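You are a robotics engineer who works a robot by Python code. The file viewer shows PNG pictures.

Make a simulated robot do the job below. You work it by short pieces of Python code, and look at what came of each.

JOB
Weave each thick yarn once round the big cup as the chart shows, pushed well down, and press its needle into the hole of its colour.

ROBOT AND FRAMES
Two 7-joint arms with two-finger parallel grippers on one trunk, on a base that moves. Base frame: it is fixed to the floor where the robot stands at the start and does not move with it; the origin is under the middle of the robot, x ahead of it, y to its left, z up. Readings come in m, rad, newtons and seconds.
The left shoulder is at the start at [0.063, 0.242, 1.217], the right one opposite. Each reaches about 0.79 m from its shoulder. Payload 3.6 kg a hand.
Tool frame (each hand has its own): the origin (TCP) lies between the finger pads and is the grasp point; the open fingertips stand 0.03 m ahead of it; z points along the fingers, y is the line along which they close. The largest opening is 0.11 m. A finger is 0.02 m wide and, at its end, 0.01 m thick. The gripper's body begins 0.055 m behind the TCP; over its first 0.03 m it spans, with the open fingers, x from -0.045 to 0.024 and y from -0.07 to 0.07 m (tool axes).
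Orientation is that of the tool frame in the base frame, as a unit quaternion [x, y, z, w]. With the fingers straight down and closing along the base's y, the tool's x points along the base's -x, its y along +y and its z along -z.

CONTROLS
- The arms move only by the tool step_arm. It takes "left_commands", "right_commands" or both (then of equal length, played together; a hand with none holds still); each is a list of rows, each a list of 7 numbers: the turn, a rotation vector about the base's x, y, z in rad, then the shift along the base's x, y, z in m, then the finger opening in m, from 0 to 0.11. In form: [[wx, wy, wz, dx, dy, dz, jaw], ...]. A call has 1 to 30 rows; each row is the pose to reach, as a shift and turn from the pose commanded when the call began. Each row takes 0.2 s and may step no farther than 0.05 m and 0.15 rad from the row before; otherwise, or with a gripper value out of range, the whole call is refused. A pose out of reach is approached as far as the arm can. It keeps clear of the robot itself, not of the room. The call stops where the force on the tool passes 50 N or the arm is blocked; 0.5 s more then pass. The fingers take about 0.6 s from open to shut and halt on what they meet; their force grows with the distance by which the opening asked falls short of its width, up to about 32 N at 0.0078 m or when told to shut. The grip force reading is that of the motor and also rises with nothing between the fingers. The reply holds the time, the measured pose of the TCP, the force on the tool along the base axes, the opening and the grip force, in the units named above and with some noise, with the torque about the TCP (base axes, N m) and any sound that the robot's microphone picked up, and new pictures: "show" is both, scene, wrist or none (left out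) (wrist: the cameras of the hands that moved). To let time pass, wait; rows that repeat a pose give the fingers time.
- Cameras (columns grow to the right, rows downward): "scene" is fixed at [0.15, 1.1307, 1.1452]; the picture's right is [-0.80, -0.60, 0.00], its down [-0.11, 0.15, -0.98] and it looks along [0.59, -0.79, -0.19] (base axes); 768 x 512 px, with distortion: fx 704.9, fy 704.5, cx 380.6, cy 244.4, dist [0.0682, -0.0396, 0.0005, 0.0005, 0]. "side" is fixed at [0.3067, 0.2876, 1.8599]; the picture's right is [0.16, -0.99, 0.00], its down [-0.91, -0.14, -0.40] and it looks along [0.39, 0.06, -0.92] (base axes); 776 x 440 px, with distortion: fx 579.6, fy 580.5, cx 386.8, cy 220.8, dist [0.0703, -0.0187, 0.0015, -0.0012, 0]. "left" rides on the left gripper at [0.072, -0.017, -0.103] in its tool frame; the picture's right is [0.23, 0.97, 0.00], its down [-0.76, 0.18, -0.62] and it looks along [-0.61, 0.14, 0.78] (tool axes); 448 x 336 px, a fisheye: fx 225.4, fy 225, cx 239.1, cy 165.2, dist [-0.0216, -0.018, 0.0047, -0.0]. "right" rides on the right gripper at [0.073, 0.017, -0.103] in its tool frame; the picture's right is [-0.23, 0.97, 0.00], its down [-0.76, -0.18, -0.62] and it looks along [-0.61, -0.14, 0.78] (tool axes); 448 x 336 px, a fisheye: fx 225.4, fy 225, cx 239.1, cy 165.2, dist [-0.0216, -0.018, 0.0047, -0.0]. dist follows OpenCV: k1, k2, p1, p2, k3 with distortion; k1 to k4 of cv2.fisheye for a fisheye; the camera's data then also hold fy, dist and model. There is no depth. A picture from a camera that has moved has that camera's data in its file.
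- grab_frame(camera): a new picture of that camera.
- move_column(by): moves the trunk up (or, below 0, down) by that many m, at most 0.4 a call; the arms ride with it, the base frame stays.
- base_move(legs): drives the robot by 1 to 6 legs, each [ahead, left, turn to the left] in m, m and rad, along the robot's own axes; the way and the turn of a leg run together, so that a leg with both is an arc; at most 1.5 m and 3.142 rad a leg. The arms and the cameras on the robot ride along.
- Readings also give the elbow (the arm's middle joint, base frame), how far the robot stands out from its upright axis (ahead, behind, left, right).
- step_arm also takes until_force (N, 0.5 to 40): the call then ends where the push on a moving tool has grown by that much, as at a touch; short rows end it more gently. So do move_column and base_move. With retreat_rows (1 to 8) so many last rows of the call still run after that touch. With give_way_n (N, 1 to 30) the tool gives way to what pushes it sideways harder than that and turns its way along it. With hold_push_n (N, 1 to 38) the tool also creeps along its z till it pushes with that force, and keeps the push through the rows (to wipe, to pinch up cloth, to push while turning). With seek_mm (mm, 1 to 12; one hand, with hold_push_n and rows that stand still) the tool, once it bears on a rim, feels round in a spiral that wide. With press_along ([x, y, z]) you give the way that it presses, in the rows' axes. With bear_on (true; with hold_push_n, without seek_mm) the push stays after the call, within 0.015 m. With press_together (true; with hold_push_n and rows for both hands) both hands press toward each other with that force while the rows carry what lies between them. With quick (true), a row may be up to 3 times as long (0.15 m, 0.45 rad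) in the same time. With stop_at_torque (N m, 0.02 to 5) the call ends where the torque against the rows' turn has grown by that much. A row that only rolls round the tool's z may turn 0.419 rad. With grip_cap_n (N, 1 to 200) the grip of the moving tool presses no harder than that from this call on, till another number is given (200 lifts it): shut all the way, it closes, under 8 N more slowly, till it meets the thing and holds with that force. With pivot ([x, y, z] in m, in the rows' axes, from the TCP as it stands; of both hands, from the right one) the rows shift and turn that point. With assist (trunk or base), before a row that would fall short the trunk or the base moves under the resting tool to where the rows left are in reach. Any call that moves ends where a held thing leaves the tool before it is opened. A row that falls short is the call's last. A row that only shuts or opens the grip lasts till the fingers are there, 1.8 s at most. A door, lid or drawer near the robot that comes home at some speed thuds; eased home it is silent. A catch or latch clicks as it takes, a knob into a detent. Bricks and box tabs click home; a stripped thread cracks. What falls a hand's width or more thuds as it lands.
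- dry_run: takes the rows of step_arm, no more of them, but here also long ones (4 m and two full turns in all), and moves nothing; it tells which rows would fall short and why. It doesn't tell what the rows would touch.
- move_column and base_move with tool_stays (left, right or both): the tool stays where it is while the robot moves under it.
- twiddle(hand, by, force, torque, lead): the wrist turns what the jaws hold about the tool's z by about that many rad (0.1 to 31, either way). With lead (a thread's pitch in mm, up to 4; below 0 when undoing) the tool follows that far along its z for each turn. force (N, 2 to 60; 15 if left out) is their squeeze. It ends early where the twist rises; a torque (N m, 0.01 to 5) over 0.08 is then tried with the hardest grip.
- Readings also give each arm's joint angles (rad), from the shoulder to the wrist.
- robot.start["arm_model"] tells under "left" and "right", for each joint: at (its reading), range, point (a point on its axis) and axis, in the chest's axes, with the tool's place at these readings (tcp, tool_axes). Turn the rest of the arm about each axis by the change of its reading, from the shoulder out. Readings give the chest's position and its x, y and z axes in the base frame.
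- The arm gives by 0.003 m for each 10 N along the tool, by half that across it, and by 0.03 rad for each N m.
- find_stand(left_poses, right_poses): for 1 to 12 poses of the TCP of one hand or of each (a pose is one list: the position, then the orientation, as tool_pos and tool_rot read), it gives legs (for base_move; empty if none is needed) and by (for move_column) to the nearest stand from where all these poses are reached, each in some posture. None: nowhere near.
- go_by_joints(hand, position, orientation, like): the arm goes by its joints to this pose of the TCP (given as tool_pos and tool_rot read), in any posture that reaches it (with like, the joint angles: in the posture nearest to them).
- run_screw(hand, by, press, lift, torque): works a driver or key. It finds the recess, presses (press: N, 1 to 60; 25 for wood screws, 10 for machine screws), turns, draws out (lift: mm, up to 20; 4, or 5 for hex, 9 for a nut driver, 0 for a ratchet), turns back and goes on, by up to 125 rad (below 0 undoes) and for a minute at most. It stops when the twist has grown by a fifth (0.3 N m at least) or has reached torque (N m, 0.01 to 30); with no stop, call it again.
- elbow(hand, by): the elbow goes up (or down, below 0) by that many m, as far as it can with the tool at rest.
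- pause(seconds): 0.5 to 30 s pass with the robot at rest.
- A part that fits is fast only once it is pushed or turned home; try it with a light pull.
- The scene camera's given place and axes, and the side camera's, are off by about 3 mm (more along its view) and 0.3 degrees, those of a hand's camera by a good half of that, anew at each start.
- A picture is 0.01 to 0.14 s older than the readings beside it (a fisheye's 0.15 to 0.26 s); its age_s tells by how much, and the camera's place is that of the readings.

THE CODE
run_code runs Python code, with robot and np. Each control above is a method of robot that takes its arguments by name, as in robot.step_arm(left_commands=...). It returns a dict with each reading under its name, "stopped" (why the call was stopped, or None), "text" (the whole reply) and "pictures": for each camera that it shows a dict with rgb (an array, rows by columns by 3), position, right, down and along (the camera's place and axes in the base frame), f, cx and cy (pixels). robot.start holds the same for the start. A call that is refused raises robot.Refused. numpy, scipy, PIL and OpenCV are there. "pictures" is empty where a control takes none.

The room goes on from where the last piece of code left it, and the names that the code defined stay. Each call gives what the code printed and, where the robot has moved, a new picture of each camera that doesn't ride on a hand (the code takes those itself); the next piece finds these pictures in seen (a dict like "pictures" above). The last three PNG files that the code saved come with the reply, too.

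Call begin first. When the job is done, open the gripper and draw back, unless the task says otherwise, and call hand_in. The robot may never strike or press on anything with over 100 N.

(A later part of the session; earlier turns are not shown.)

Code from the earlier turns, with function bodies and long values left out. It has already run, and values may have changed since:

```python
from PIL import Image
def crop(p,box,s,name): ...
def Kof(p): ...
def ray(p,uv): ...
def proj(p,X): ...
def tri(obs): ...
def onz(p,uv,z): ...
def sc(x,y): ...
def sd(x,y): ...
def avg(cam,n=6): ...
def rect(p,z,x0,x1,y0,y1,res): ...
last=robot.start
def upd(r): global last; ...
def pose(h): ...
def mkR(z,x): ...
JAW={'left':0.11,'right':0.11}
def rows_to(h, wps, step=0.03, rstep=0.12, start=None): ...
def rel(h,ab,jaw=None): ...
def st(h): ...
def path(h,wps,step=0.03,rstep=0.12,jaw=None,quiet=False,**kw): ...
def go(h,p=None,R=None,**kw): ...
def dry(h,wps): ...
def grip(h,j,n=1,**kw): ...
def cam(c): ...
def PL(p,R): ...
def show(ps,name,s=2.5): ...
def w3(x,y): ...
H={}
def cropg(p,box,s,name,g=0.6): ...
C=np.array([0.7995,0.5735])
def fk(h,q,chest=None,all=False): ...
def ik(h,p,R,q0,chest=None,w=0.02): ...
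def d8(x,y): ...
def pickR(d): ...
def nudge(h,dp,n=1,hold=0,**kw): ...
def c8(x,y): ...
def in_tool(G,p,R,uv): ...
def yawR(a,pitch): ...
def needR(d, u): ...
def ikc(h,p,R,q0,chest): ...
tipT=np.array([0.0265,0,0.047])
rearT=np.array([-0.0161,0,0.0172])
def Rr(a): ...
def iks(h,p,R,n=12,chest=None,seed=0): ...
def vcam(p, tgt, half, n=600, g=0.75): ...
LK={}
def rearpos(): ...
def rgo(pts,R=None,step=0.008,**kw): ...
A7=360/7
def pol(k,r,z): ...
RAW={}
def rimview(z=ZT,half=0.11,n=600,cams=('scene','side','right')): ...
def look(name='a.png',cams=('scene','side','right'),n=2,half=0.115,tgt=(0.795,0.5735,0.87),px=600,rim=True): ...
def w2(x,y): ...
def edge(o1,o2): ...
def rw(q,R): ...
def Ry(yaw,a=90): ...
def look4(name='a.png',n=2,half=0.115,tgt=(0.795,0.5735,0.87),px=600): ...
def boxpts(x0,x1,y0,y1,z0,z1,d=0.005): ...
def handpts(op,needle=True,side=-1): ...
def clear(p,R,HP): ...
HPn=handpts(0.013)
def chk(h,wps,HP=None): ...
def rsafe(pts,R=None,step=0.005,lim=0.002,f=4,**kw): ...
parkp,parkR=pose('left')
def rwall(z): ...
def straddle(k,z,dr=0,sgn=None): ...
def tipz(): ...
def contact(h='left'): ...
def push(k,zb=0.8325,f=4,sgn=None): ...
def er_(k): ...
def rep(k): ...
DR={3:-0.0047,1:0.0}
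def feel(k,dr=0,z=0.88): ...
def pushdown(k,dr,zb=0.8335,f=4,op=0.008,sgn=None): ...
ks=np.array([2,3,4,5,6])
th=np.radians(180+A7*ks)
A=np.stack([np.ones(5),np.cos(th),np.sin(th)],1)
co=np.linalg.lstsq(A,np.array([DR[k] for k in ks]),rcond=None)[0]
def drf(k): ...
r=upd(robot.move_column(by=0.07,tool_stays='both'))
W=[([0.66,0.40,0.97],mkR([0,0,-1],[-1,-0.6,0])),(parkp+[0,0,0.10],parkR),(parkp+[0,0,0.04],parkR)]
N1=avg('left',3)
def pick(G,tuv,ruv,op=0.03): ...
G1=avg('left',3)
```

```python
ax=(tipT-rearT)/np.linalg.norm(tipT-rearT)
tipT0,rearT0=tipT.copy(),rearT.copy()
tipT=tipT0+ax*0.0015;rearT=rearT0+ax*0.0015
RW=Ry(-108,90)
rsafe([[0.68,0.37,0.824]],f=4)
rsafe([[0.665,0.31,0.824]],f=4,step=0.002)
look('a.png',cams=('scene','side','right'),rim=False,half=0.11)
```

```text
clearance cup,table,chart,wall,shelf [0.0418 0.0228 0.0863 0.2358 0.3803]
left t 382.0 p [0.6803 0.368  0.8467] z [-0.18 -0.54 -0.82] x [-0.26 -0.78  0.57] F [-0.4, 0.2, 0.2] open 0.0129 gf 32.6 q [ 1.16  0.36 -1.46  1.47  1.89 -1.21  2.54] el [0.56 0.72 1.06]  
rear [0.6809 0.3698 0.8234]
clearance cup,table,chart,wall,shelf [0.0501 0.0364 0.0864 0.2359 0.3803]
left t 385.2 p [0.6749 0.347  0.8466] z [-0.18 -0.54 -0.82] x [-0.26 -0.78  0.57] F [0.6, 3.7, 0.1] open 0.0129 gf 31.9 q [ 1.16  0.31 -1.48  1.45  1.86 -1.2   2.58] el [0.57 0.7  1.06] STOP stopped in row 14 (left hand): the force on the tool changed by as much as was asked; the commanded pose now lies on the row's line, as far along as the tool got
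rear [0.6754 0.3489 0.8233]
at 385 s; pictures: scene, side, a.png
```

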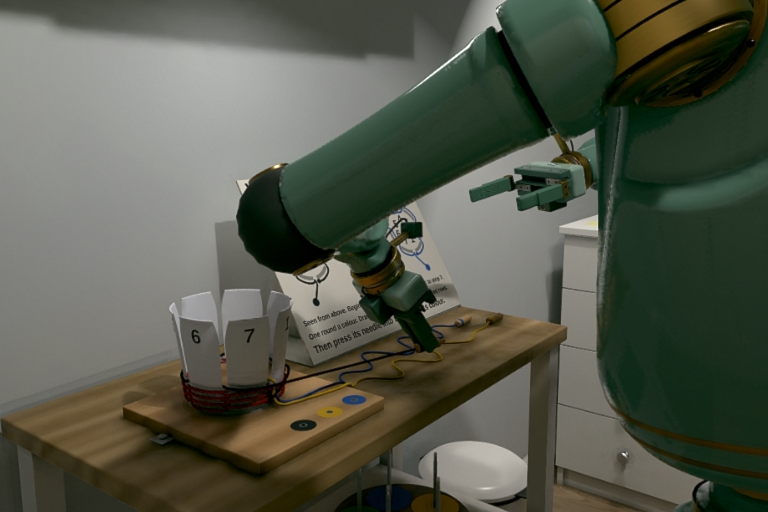

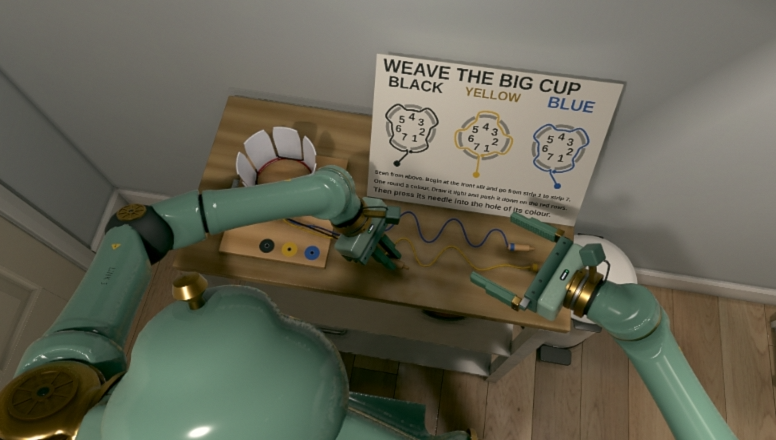

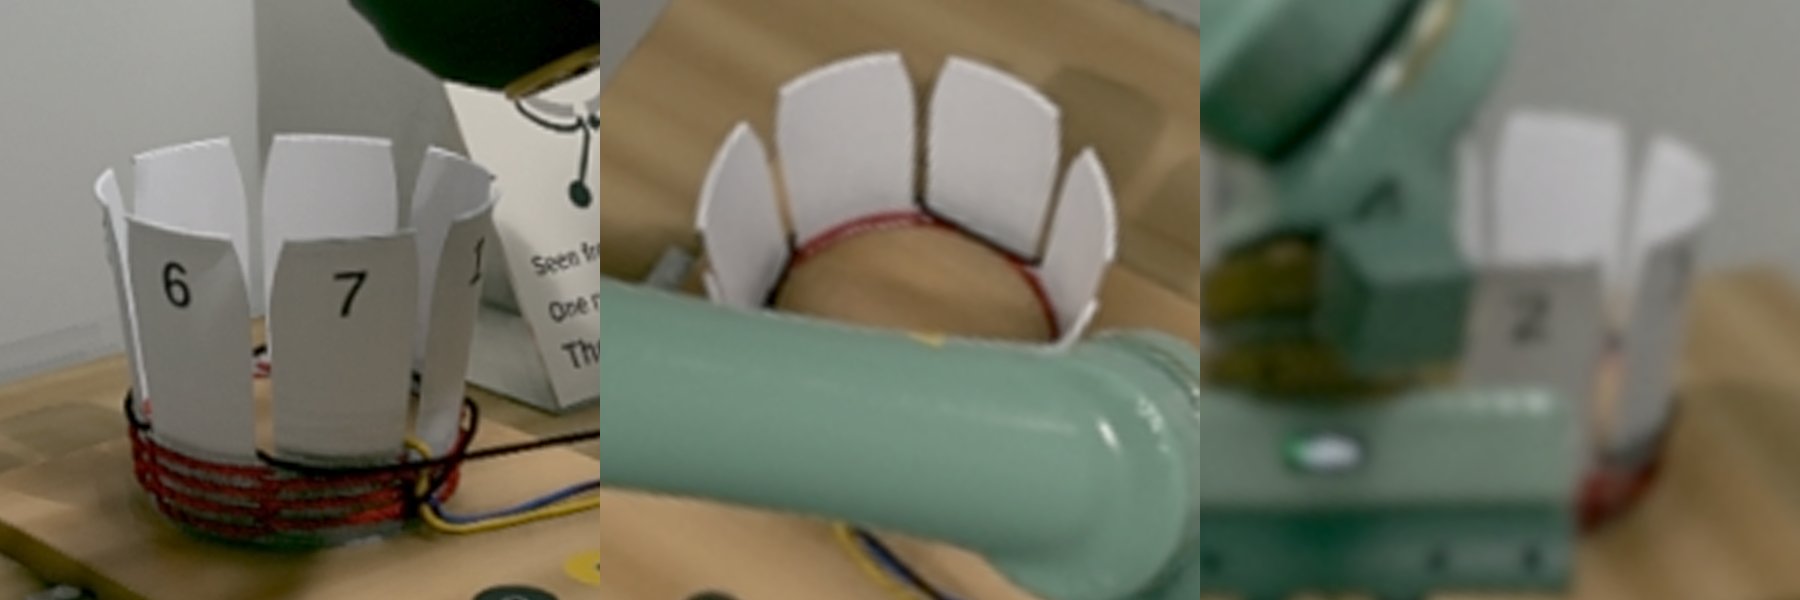

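```python
def Rin(yaw=0): y=np.radians(yaw);return needR([0,0,-1],[np.cos(y),np.sin(y),0])
RI=Rin(0)
W=[rw([0.675,0.38,0.86],Ry(-108,90)),rw([0.665,0.47,0.95],needR([-0.2,-0.85,-0.5],[0.5,0,-0.6])),rw([0.65,0.53,0.96],needR([-0.1,-0.4,-0.9],[1,-0.2,0])),rw([0.625,0.575,0.92],RI),rw([0.64,0.60,0.885],RI),rw([0.6715,0.583,0.865],RI)]
chk('left',W);dry('left',W)
print([clear(*w,HPn) for w in [rw([0.6715,0.583,0.834],RI)]])
```

```text
clearance cup,table,chart,wall,shelf [0.0527 0.0195 0.0917 0.2397 0.2602]
11 left hand would fall short: row 7, 8, 9 (row 7: joint 4 at its end (1 is at the shoulder); short by 0.026 m and 0.349 rad; another posture of the arm reaches the last pose; with assist the robot looks for a place from which the rows are in reach)
[array([ 0.0573, -0.0115,  0.2096,  0.3335,  0.4433])]
at 385 s; pictures: scene, side
```

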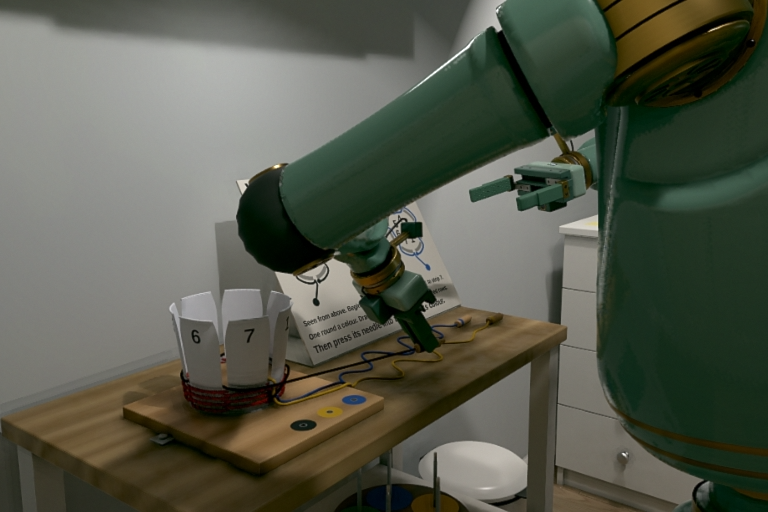

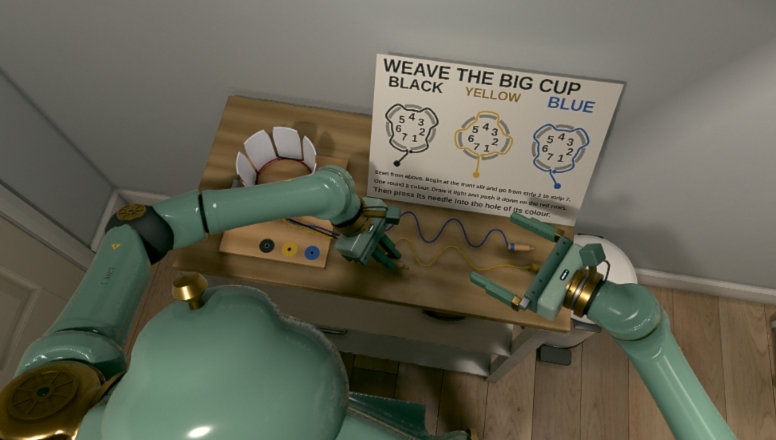

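```python
path('left',W[:1],step=0.008)
r=upd(robot.base_move(legs=[[-0.10,-0.04,0]],tool_stays='left'));print(r['stopped'],r['robot x, y, heading']);st('left')
dry('left',W[1:])
```

```text
left t 387.1 p [0.6731 0.3765 0.883 ] z [-0.18 -0.55 -0.82] x [-0.26 -0.78  0.58] F [0.0, 0.1, -0.5] open 0.0129 gf 31.8 q [ 1.21  0.42 -1.45  1.59  1.93 -1.24  2.62] el [0.57 0.73 1.07]  
None [0.1403, 0.3533, -0.002]
left t 390.1 p [0.6733 0.376  0.8827] z [-0.17 -0.55 -0.82] x [-0.25 -0.78  0.58] F [0.0, -0.2, 0.3] open 0.0129 gf 32.2 q [ 1.26  0.32 -1.36  1.11  2.16 -1.43  2.3 ] el [0.49 0.66 1.09]  
10 every row is in reach
at 390 s; pictures: scene, side
```

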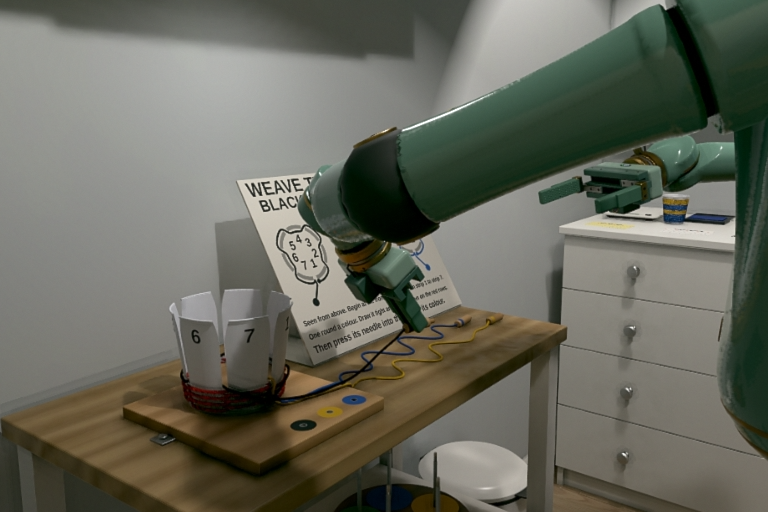

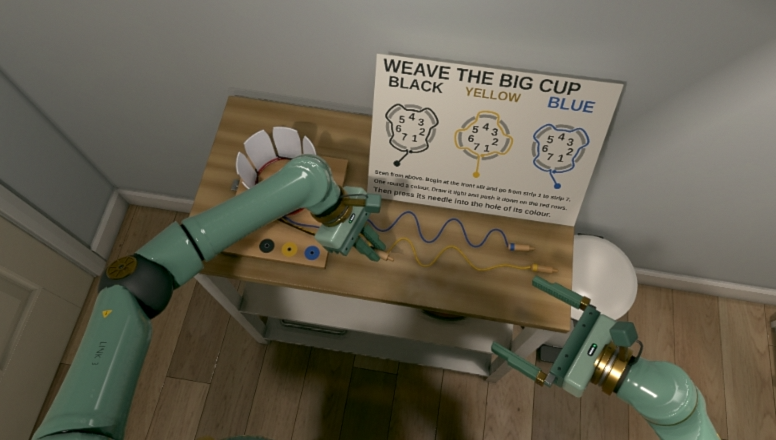

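```python
path('left',W[1:4],step=0.008,rstep=0.06)
go('right',[0.66,0.33,0.92],mkR([0.2,0.9,-0.3],[0,0,1]))
look('a.png',cams=('scene','side','right'),rim=False,half=0.13,tgt=(0.70,0.57,0.85))
```

```text
left t 399.5 p [0.6037 0.5759 0.9194] z [ 0.82  0.   -0.57] x [-0.57  0.   -0.82] F [0.3, -0.6, 0.1] open 0.0129 gf 32.0 q [ 1.1   1.01 -1.62  2.29  0.42 -1.52  2.05] el [0.36 0.84 1.1 ]  
right t 401.9 p [0.6617 0.3301 0.9211] z [ 0.2   0.93 -0.31] x [0.07 0.3  0.95] F [0.5, 0.2, 0.4] open 0.1099 gf 0.1 q [ 0.77  0.49 -0.88  1.5  -1.54  0.85 -1.36] el [ 0.39 -0.02  0.99]
at 402 s; pictures: scene, side, a.png
```

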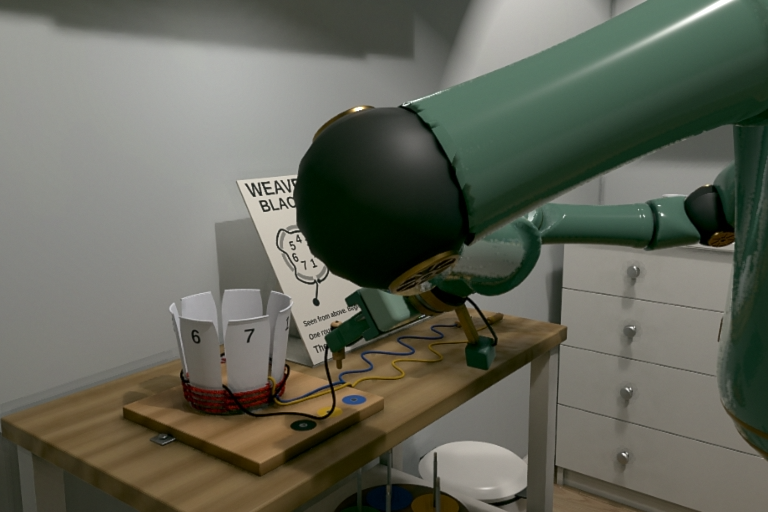

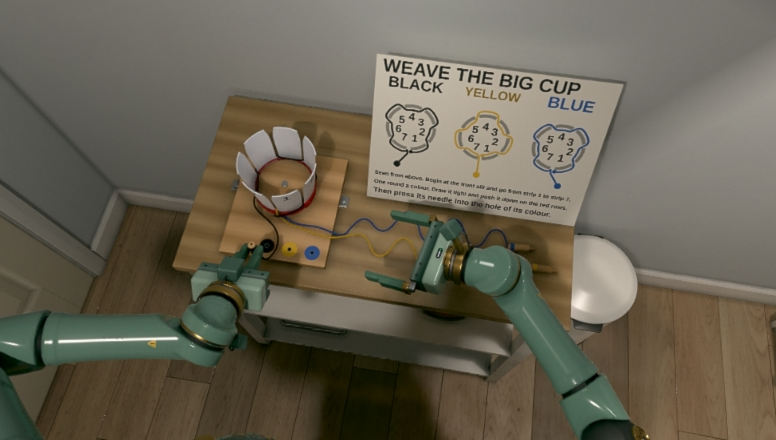

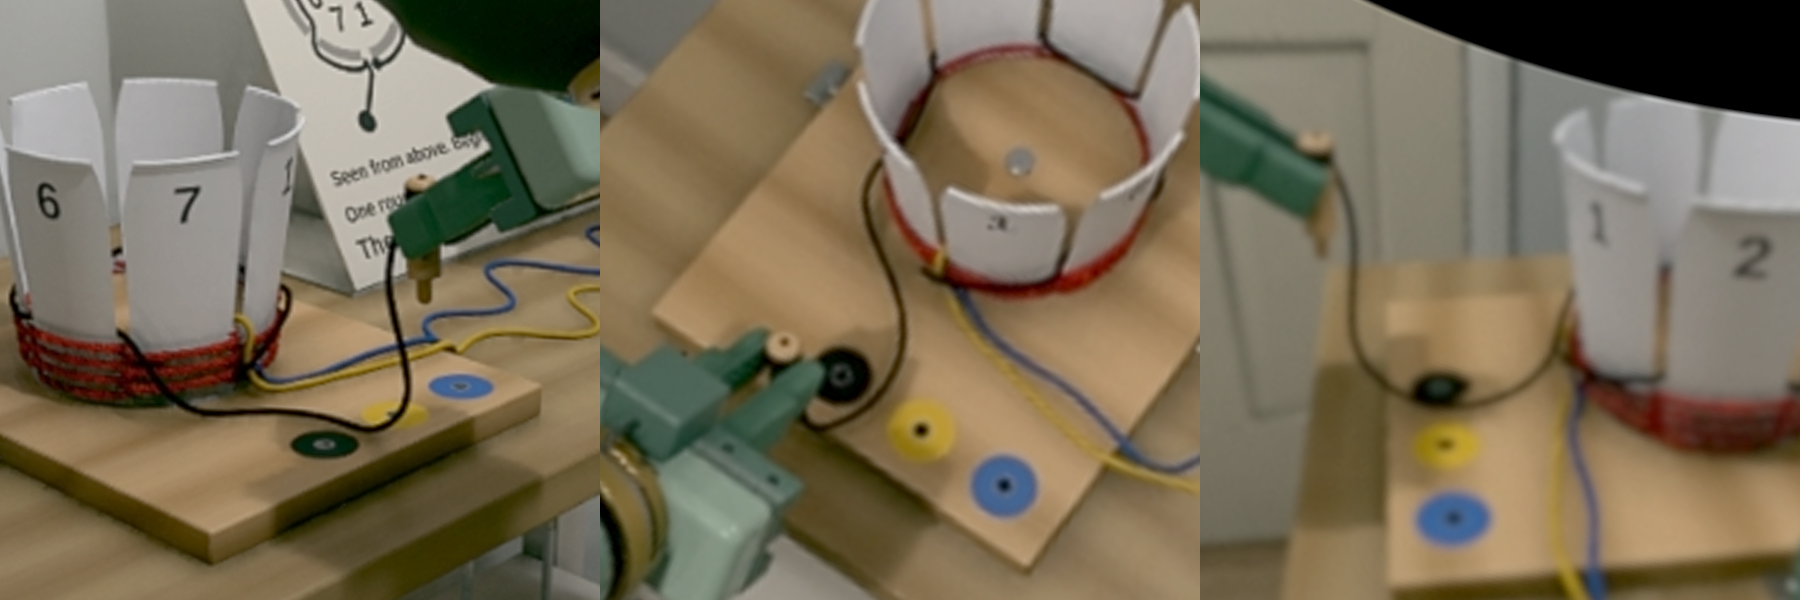

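```python
RW=RI
rsafe([[0.615,0.585,0.885],[0.62,0.605,0.865],[0.655,0.603,0.86],[0.6715,0.583,0.856]],f=4)
def lookh(hole,name='a.png',half=0.04,n=3):
    ims=[]
    for c in ('scene','side','right','left'):
        RAW[c]=avg(c,n);LK[c]=vcam(RAW[c],np.array(hole)+[0,0,0.012],half,600,0.65);ims.append(LK[c]['rgb'])
    Image.fromarray(np.vstack([np.hstack(ims[:2]),np.hstack(ims[2:])])).save(name)
lookh(H['black'])
```

```text
clearance cup,table,chart,wall,shelf [0.054  0.0105 0.2172 0.3335 0.3603]
left t 408.0 p [0.6492 0.5839 0.8534] z [ 0.82  0.   -0.57] x [-0.57  0.   -0.82] F [0.4, 0.0, -0.1] open 0.0129 gf 32.1 q [ 1.08  0.91 -1.69  1.98  0.25 -1.27  2.05] el [0.38 0.82 1.08]  
rear [0.6725 0.5839 0.8552]
at 408 s; pictures: scene, side, a.png
```

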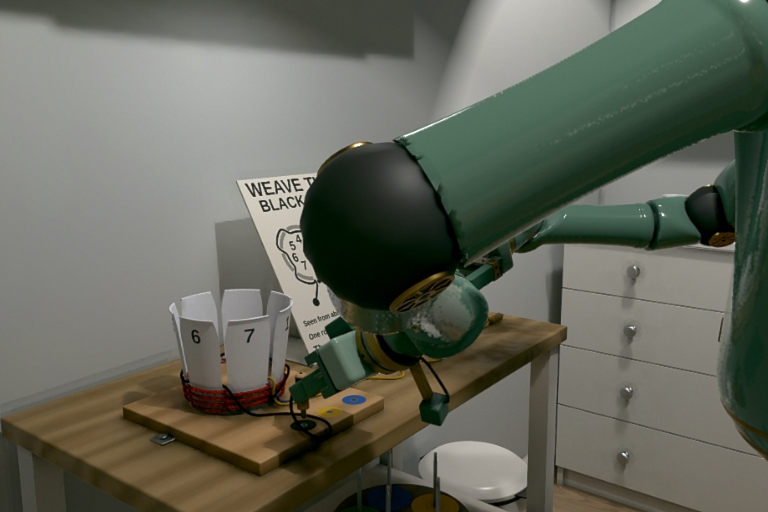

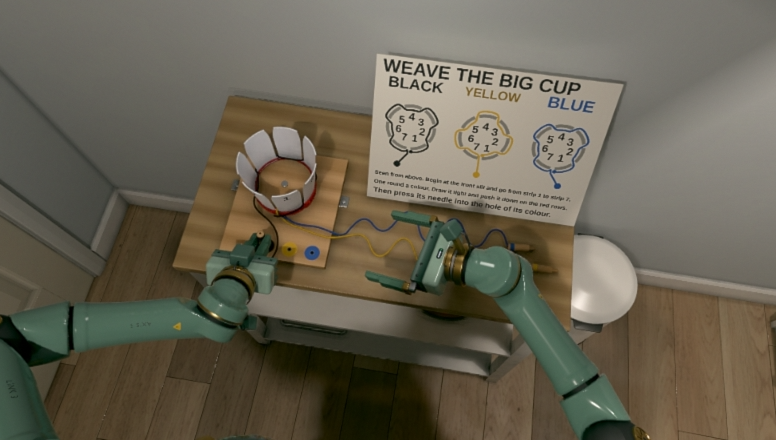

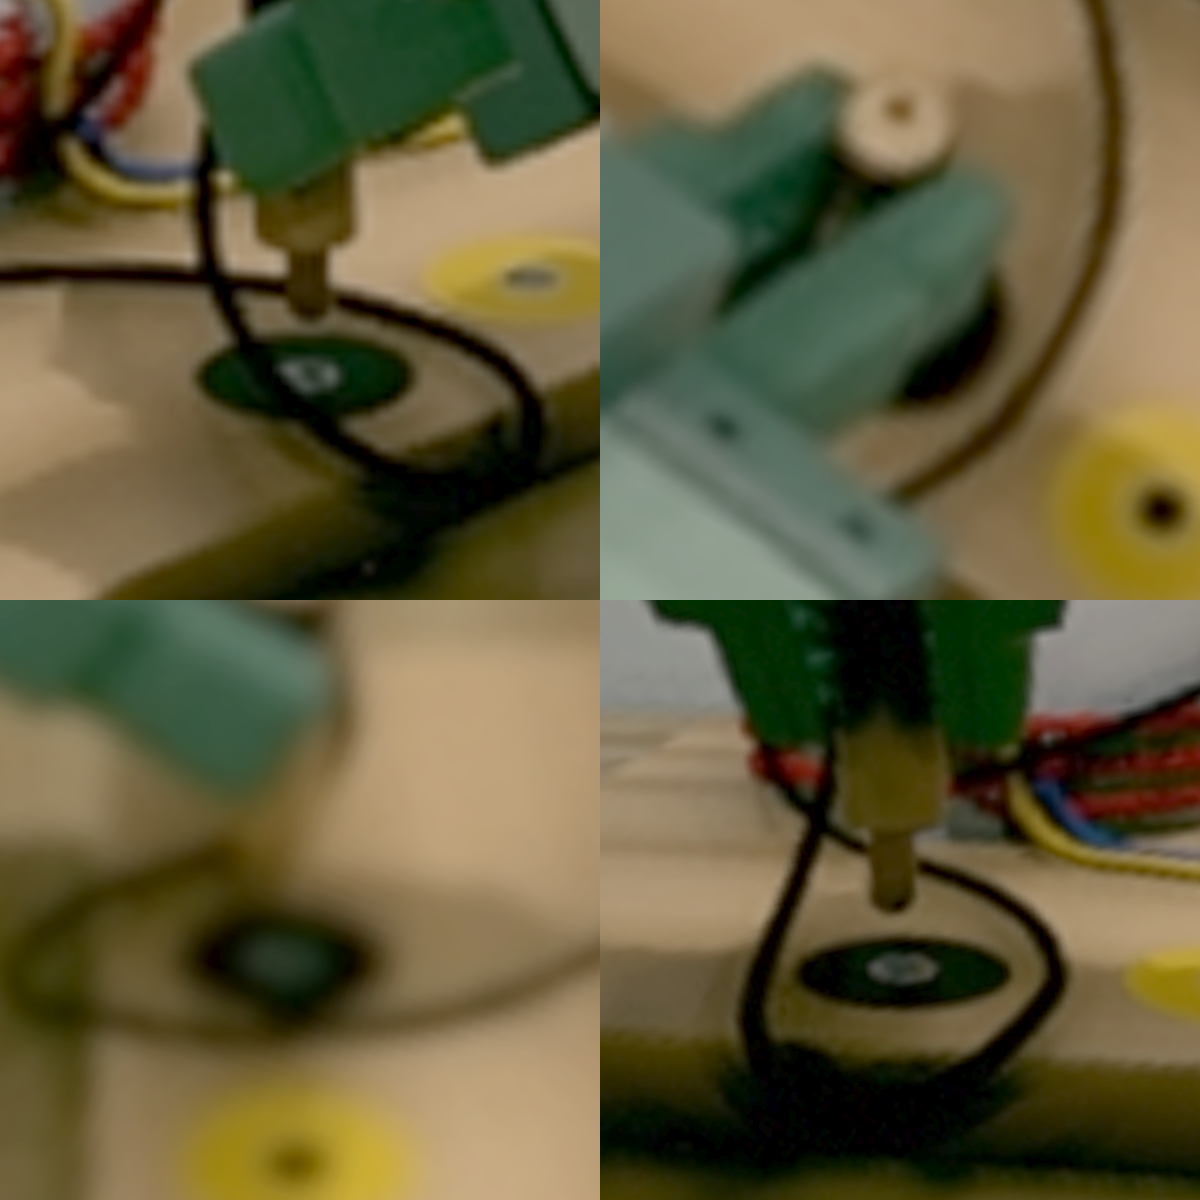

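```python
def off(ts,hs,tl,hl):
    T,e1=tri([(LK['scene'],ts),(LK['left'],(tl[0]-600,tl[1]-600))]);Hh,e2=tri([(LK['scene'],hs),(LK['left'],(hl[0]-600,hl[1]-600))])
    print('tip',T,e1,'hole',Hh,e2,'hole-tip',Hh-T);return Hh-T
o=off((311,318),(308,376),(892,912),(903,968))
nudge('left',[o[0],o[1],o[2]+0.003],4,hold=2)
lookh(H['black'],half=0.03)
```

```text
tip [0.67   0.5843 0.8044] [2.5, 2.5] hole [0.6717 0.5832 0.7954] [6.0, 5.9] hole-tip [ 0.0017 -0.0012 -0.009 ]
left t 409.2 p [0.6502 0.5827 0.8486] z [ 0.82 -0.   -0.57] x [-0.57  0.   -0.82] F [0.1, 0.2, 0.9] open 0.0129 gf 31.4 q [ 1.07  0.9  -1.68  1.96  0.23 -1.26  2.05] el [0.38 0.82 1.08]
at 409 s; pictures: scene, side, a.png
```

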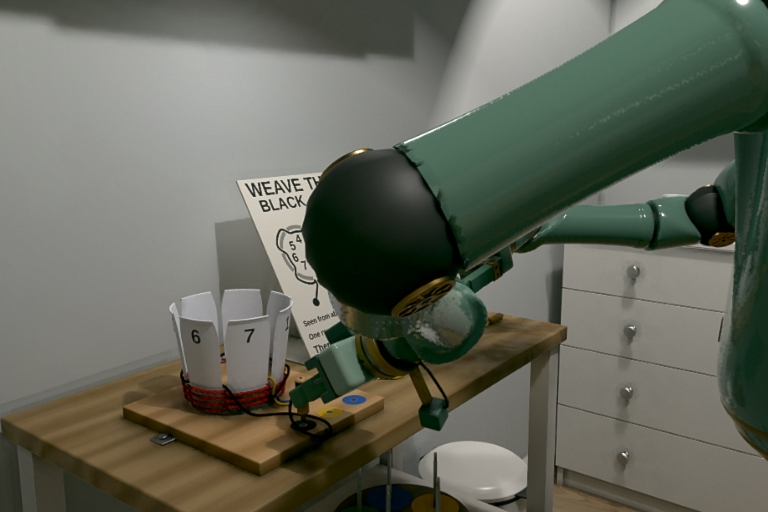

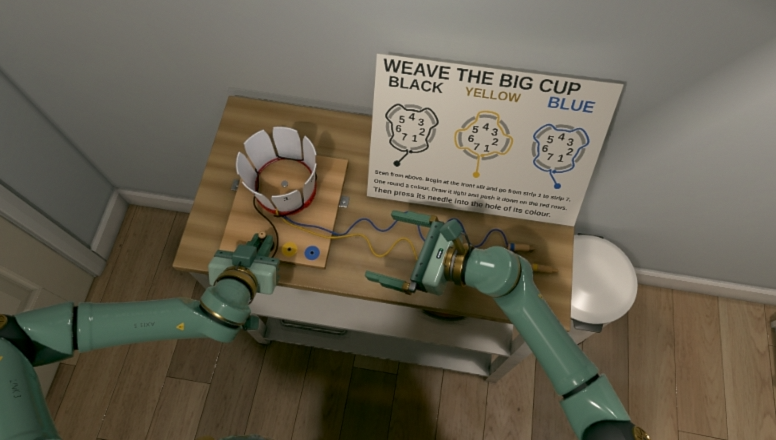

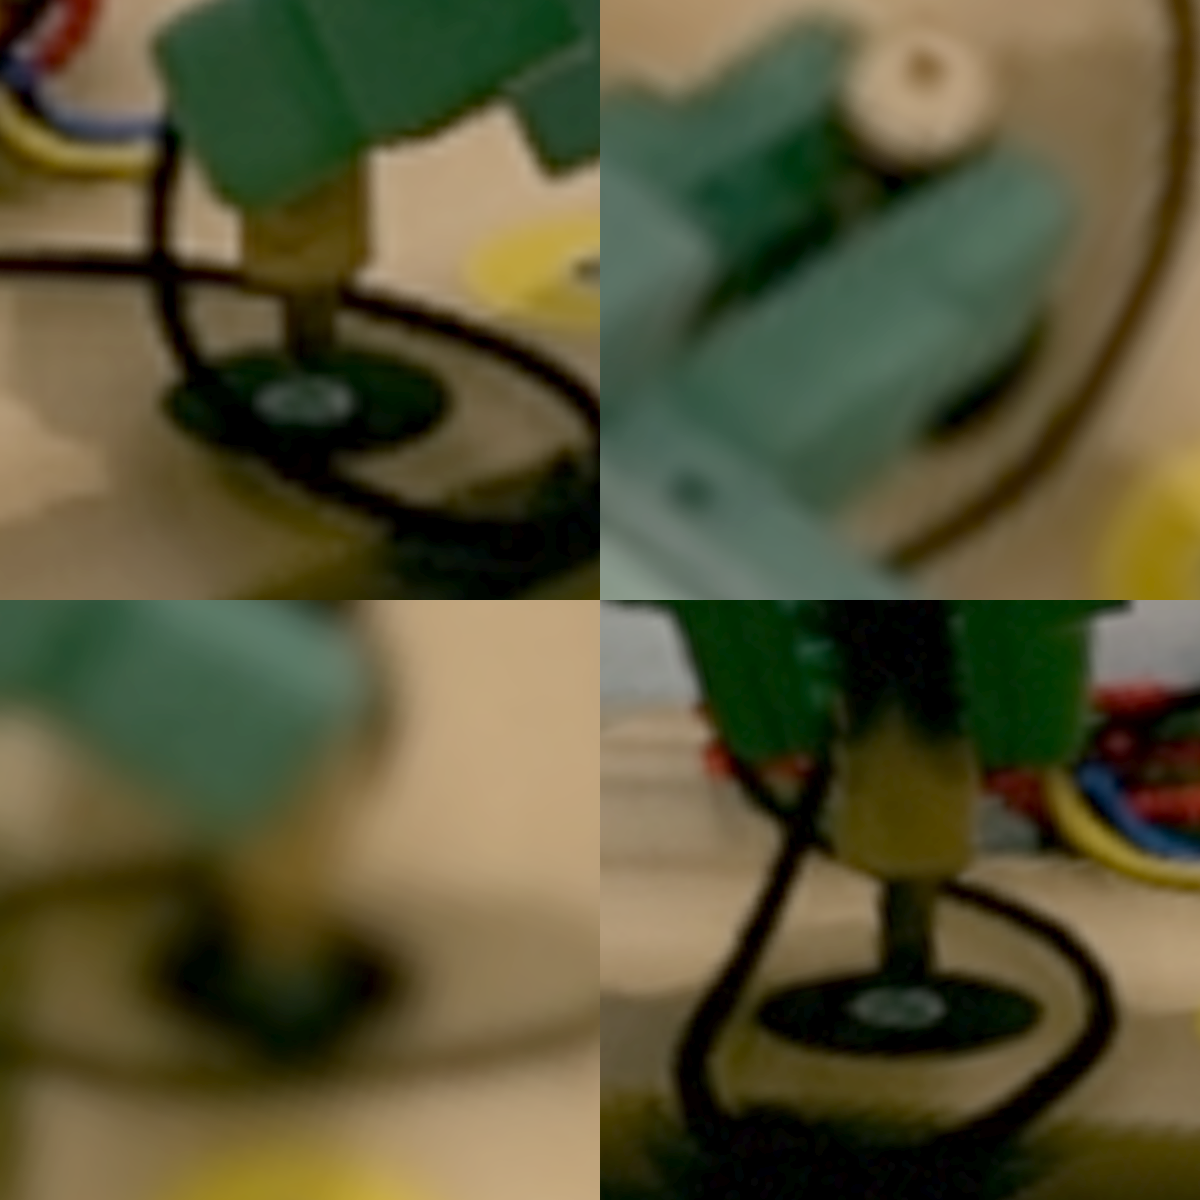

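```python
nudge('left',[0,0.0005,0],1)
z0=pose('left')[0][2]
for i in range(9):
    upd(robot.step_arm(left_commands=[[0,0,0,0,0,-0.001,0],[0,0,0,0,0,-0.002,0],[0,0,0,0,0,-0.002,0],[0,0,0,0,0,-0.002,0]]))
    p,R=pose('left');print((p+R.apply(tipT)).round(4),last['left_ft_force'],last['left_moment'],[l for l in last['text'].split('\n') if 'sound' in l.lower() or 'click' in l.lower()])
    if last['left_ft_force'][2]>9 or np.hypot(*last['left_ft_force'][:2])>5: break
lookh(H['black'],half=0.03)
```

```text
left t 409.6 p [0.6501 0.5836 0.8464] z [ 0.82 -0.   -0.57] x [-0.57  0.   -0.82] F [0.0, 0.7, 0.0] open 0.0129 gf 32.8 q [ 1.07  0.9  -1.69  1.96  0.23 -1.26  2.05] el [0.38 0.82 1.08]  
[0.6732 0.583  0.7942] [0.6, 0.5, -1.6] [0.03, -0.01, 0.01] []
[0.6754 0.5822 0.7927] [0.6, 0.4, 0.0] [-0.02, 0.02, -0.04] []
[0.6733 0.5833 0.7913] [-1.2, 0.0, 0.4] [0.03, 0.01, 0.02] []
[0.6744 0.5827 0.7904] [-0.2, 0.6, 2.9] [0.06, -0.04, 0.05] []
[0.6742 0.5832 0.7877] [0.1, -0.8, 3.7] [-0.07, -0.04, -0.05] []
[0.6734 0.584  0.7875] [0.2, -2.0, 3.3] [-0.06, -0.07, -0.05] []
[0.6738 0.5832 0.7863] [0.1, -1.0, 7.5] [-0.07, -0.16, -0.05] []
[0.6727 0.5827 0.7846] [-0.2, -2.4, 6.1] [-0.12, -0.16, -0.03] []
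[0.6731 0.5846 0.7814] [-2.1, -1.8, 7.0] [-0.01, -0.17, 0.01] []
at 418 s; pictures: scene, side, a.png
```

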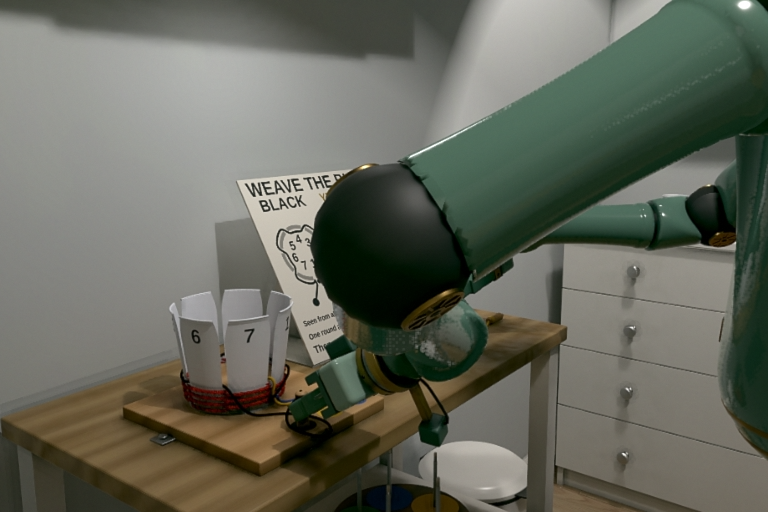

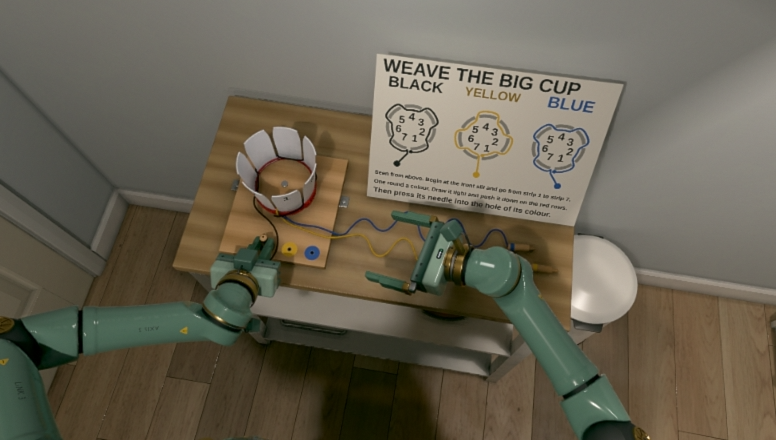

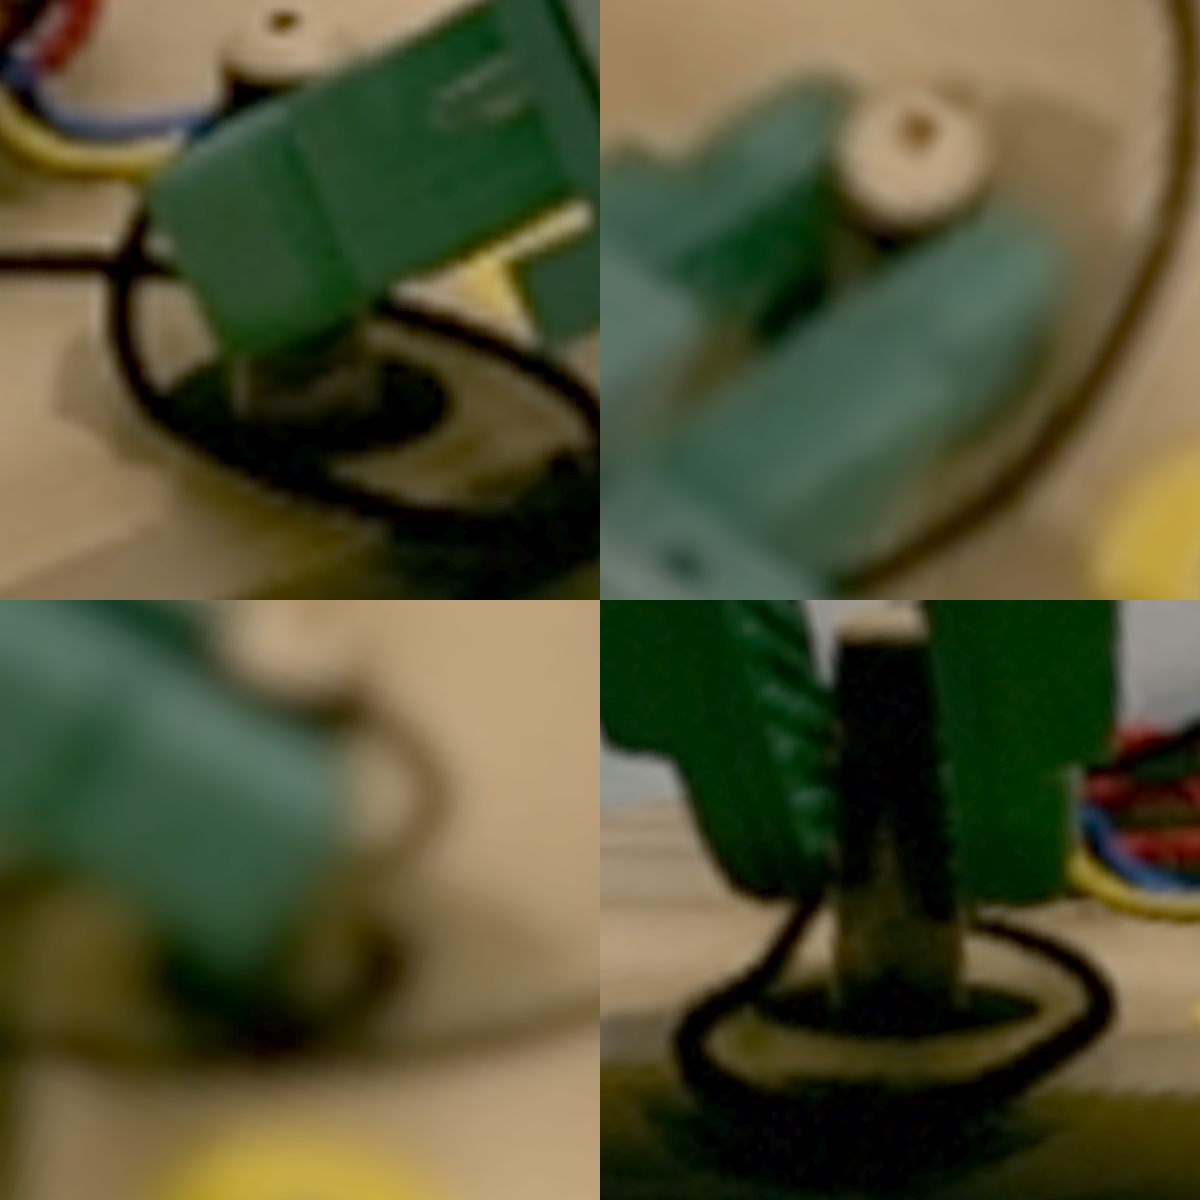

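```python
for i in range(6):
    upd(robot.step_arm(left_commands=[[0,0,0,0,0,-0.001,0]]*4))
    p,R=pose('left');print((p+R.apply(tipT)).round(4),last['left_ft_force'],last['left_moment'],[l for l in last['text'].split('\n') if 'sound' in l.lower() or 'click' in l.lower()])
    if last['left_ft_force'][2]>15 or np.hypot(*last['left_ft_force'][:2])>7: break
lookh(H['black'],half=0.035)
```

```text
[0.6731 0.5845 0.7814] [-0.7, -1.1, 7.6] [-0.07, -0.24, -0.02] []
[0.6731 0.5845 0.7813] [-1.9, 0.3, 10.1] [0.0, -0.2, 0.01] []
[0.6731 0.5844 0.7813] [-2.2, 1.0, 11.6] [0.05, -0.25, 0.02] []
[0.6732 0.5845 0.7812] [-2.5, 0.9, 15.8] [0.05, -0.38, 0.02] []
at 421 s; pictures: scene, side, a.png
```

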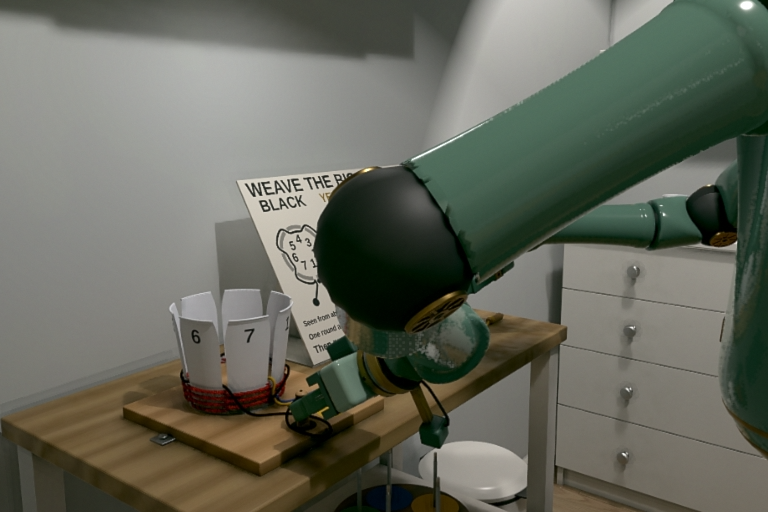

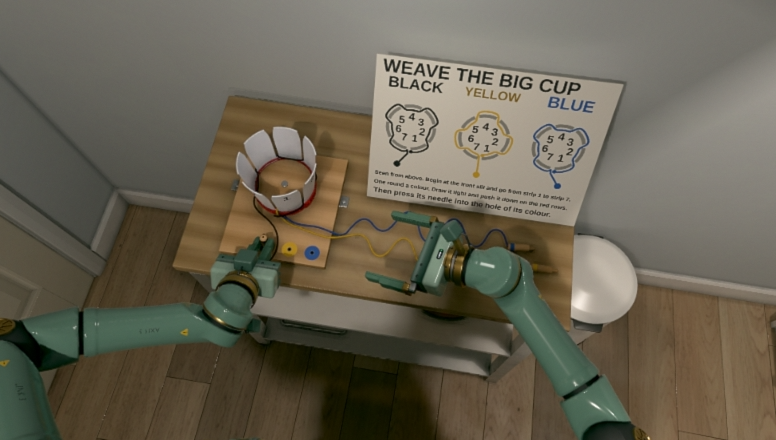

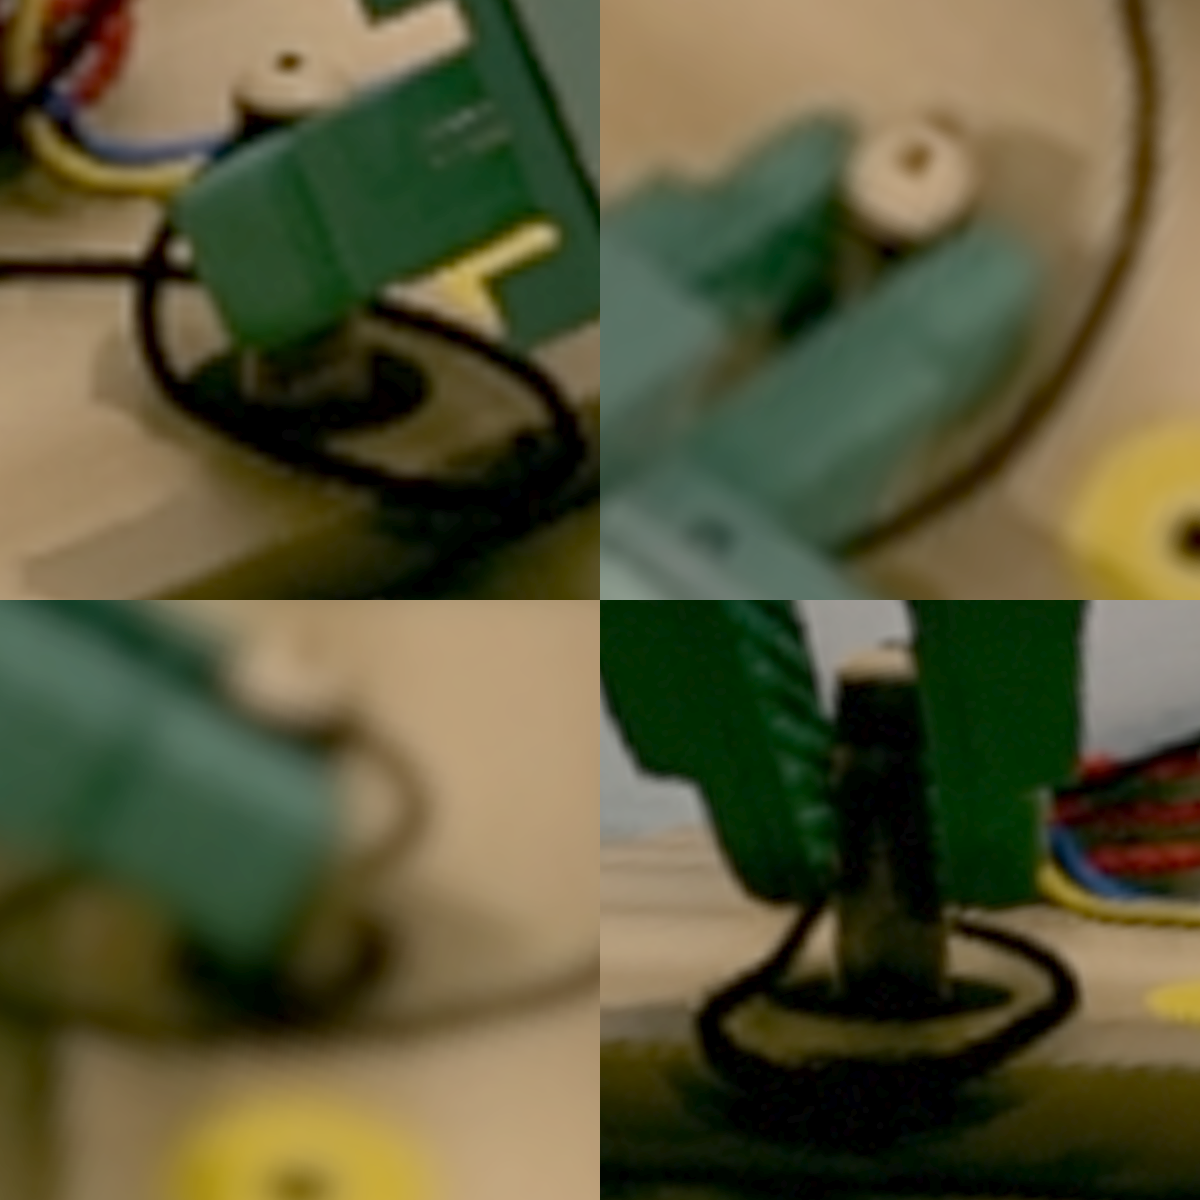

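```python
def release():
    Fz=robot.pause(seconds=0.5)['left_ft_force'][2]
    nudge('left',[0,0,max(Fz-3,0)*0.00033],1,hold=1)
    grip('left',0.024,2)
    zt=pose('left')[1].apply([0,0,1])
    nudge('left',-zt*0.05+[0,0,0.005],8,until_force=4)
release()
go('left',pose('left')[0]+[0,0,0.05])
look4('a.png',half=0.13,tgt=(0.73,0.57,0.84))
```

```text
left t 422.3 p [0.6492 0.5843 0.8312] z [ 0.83  0.   -0.56] x [-0.56  0.   -0.83] F [-0.9, -0.3, 8.1] open 0.0129 gf 31.8 q [ 1.03  0.88 -1.68  1.92  0.17 -1.24  2.07] el [0.38 0.82 1.07]  
left t 423.5 p [0.6495 0.5845 0.8308] z [ 0.83 -0.   -0.56] x [-0.56  0.   -0.83] F [-0.2, 0.9, -0.4] open 0.0238 gf 0.0 q [ 1.03  0.88 -1.68  1.92  0.16 -1.24  2.07] el [0.38 0.82 1.07]  
left t 426.1 p [0.6083 0.5844 0.8619] z [ 0.82  0.   -0.58] x [-0.58  0.01 -0.82] F [-0.6, 0.3, 0.1] open 0.0238 gf 0.0 q [ 1.    0.98 -1.65  2.13  0.23 -1.38  2.07] el [0.36 0.84 1.08]  
left t 427.1 p [0.6103 0.5854 0.9141] z [ 0.82  0.   -0.58] x [-0.58  0.01 -0.82] F [0.5, -0.2, 0.3] open 0.0238 gf 0.1 q [ 1.09  1.03 -1.61  2.26  0.39 -1.46  2.02] el [0.36 0.84 1.1 ]
at 427 s; pictures: scene, side, a.png
```

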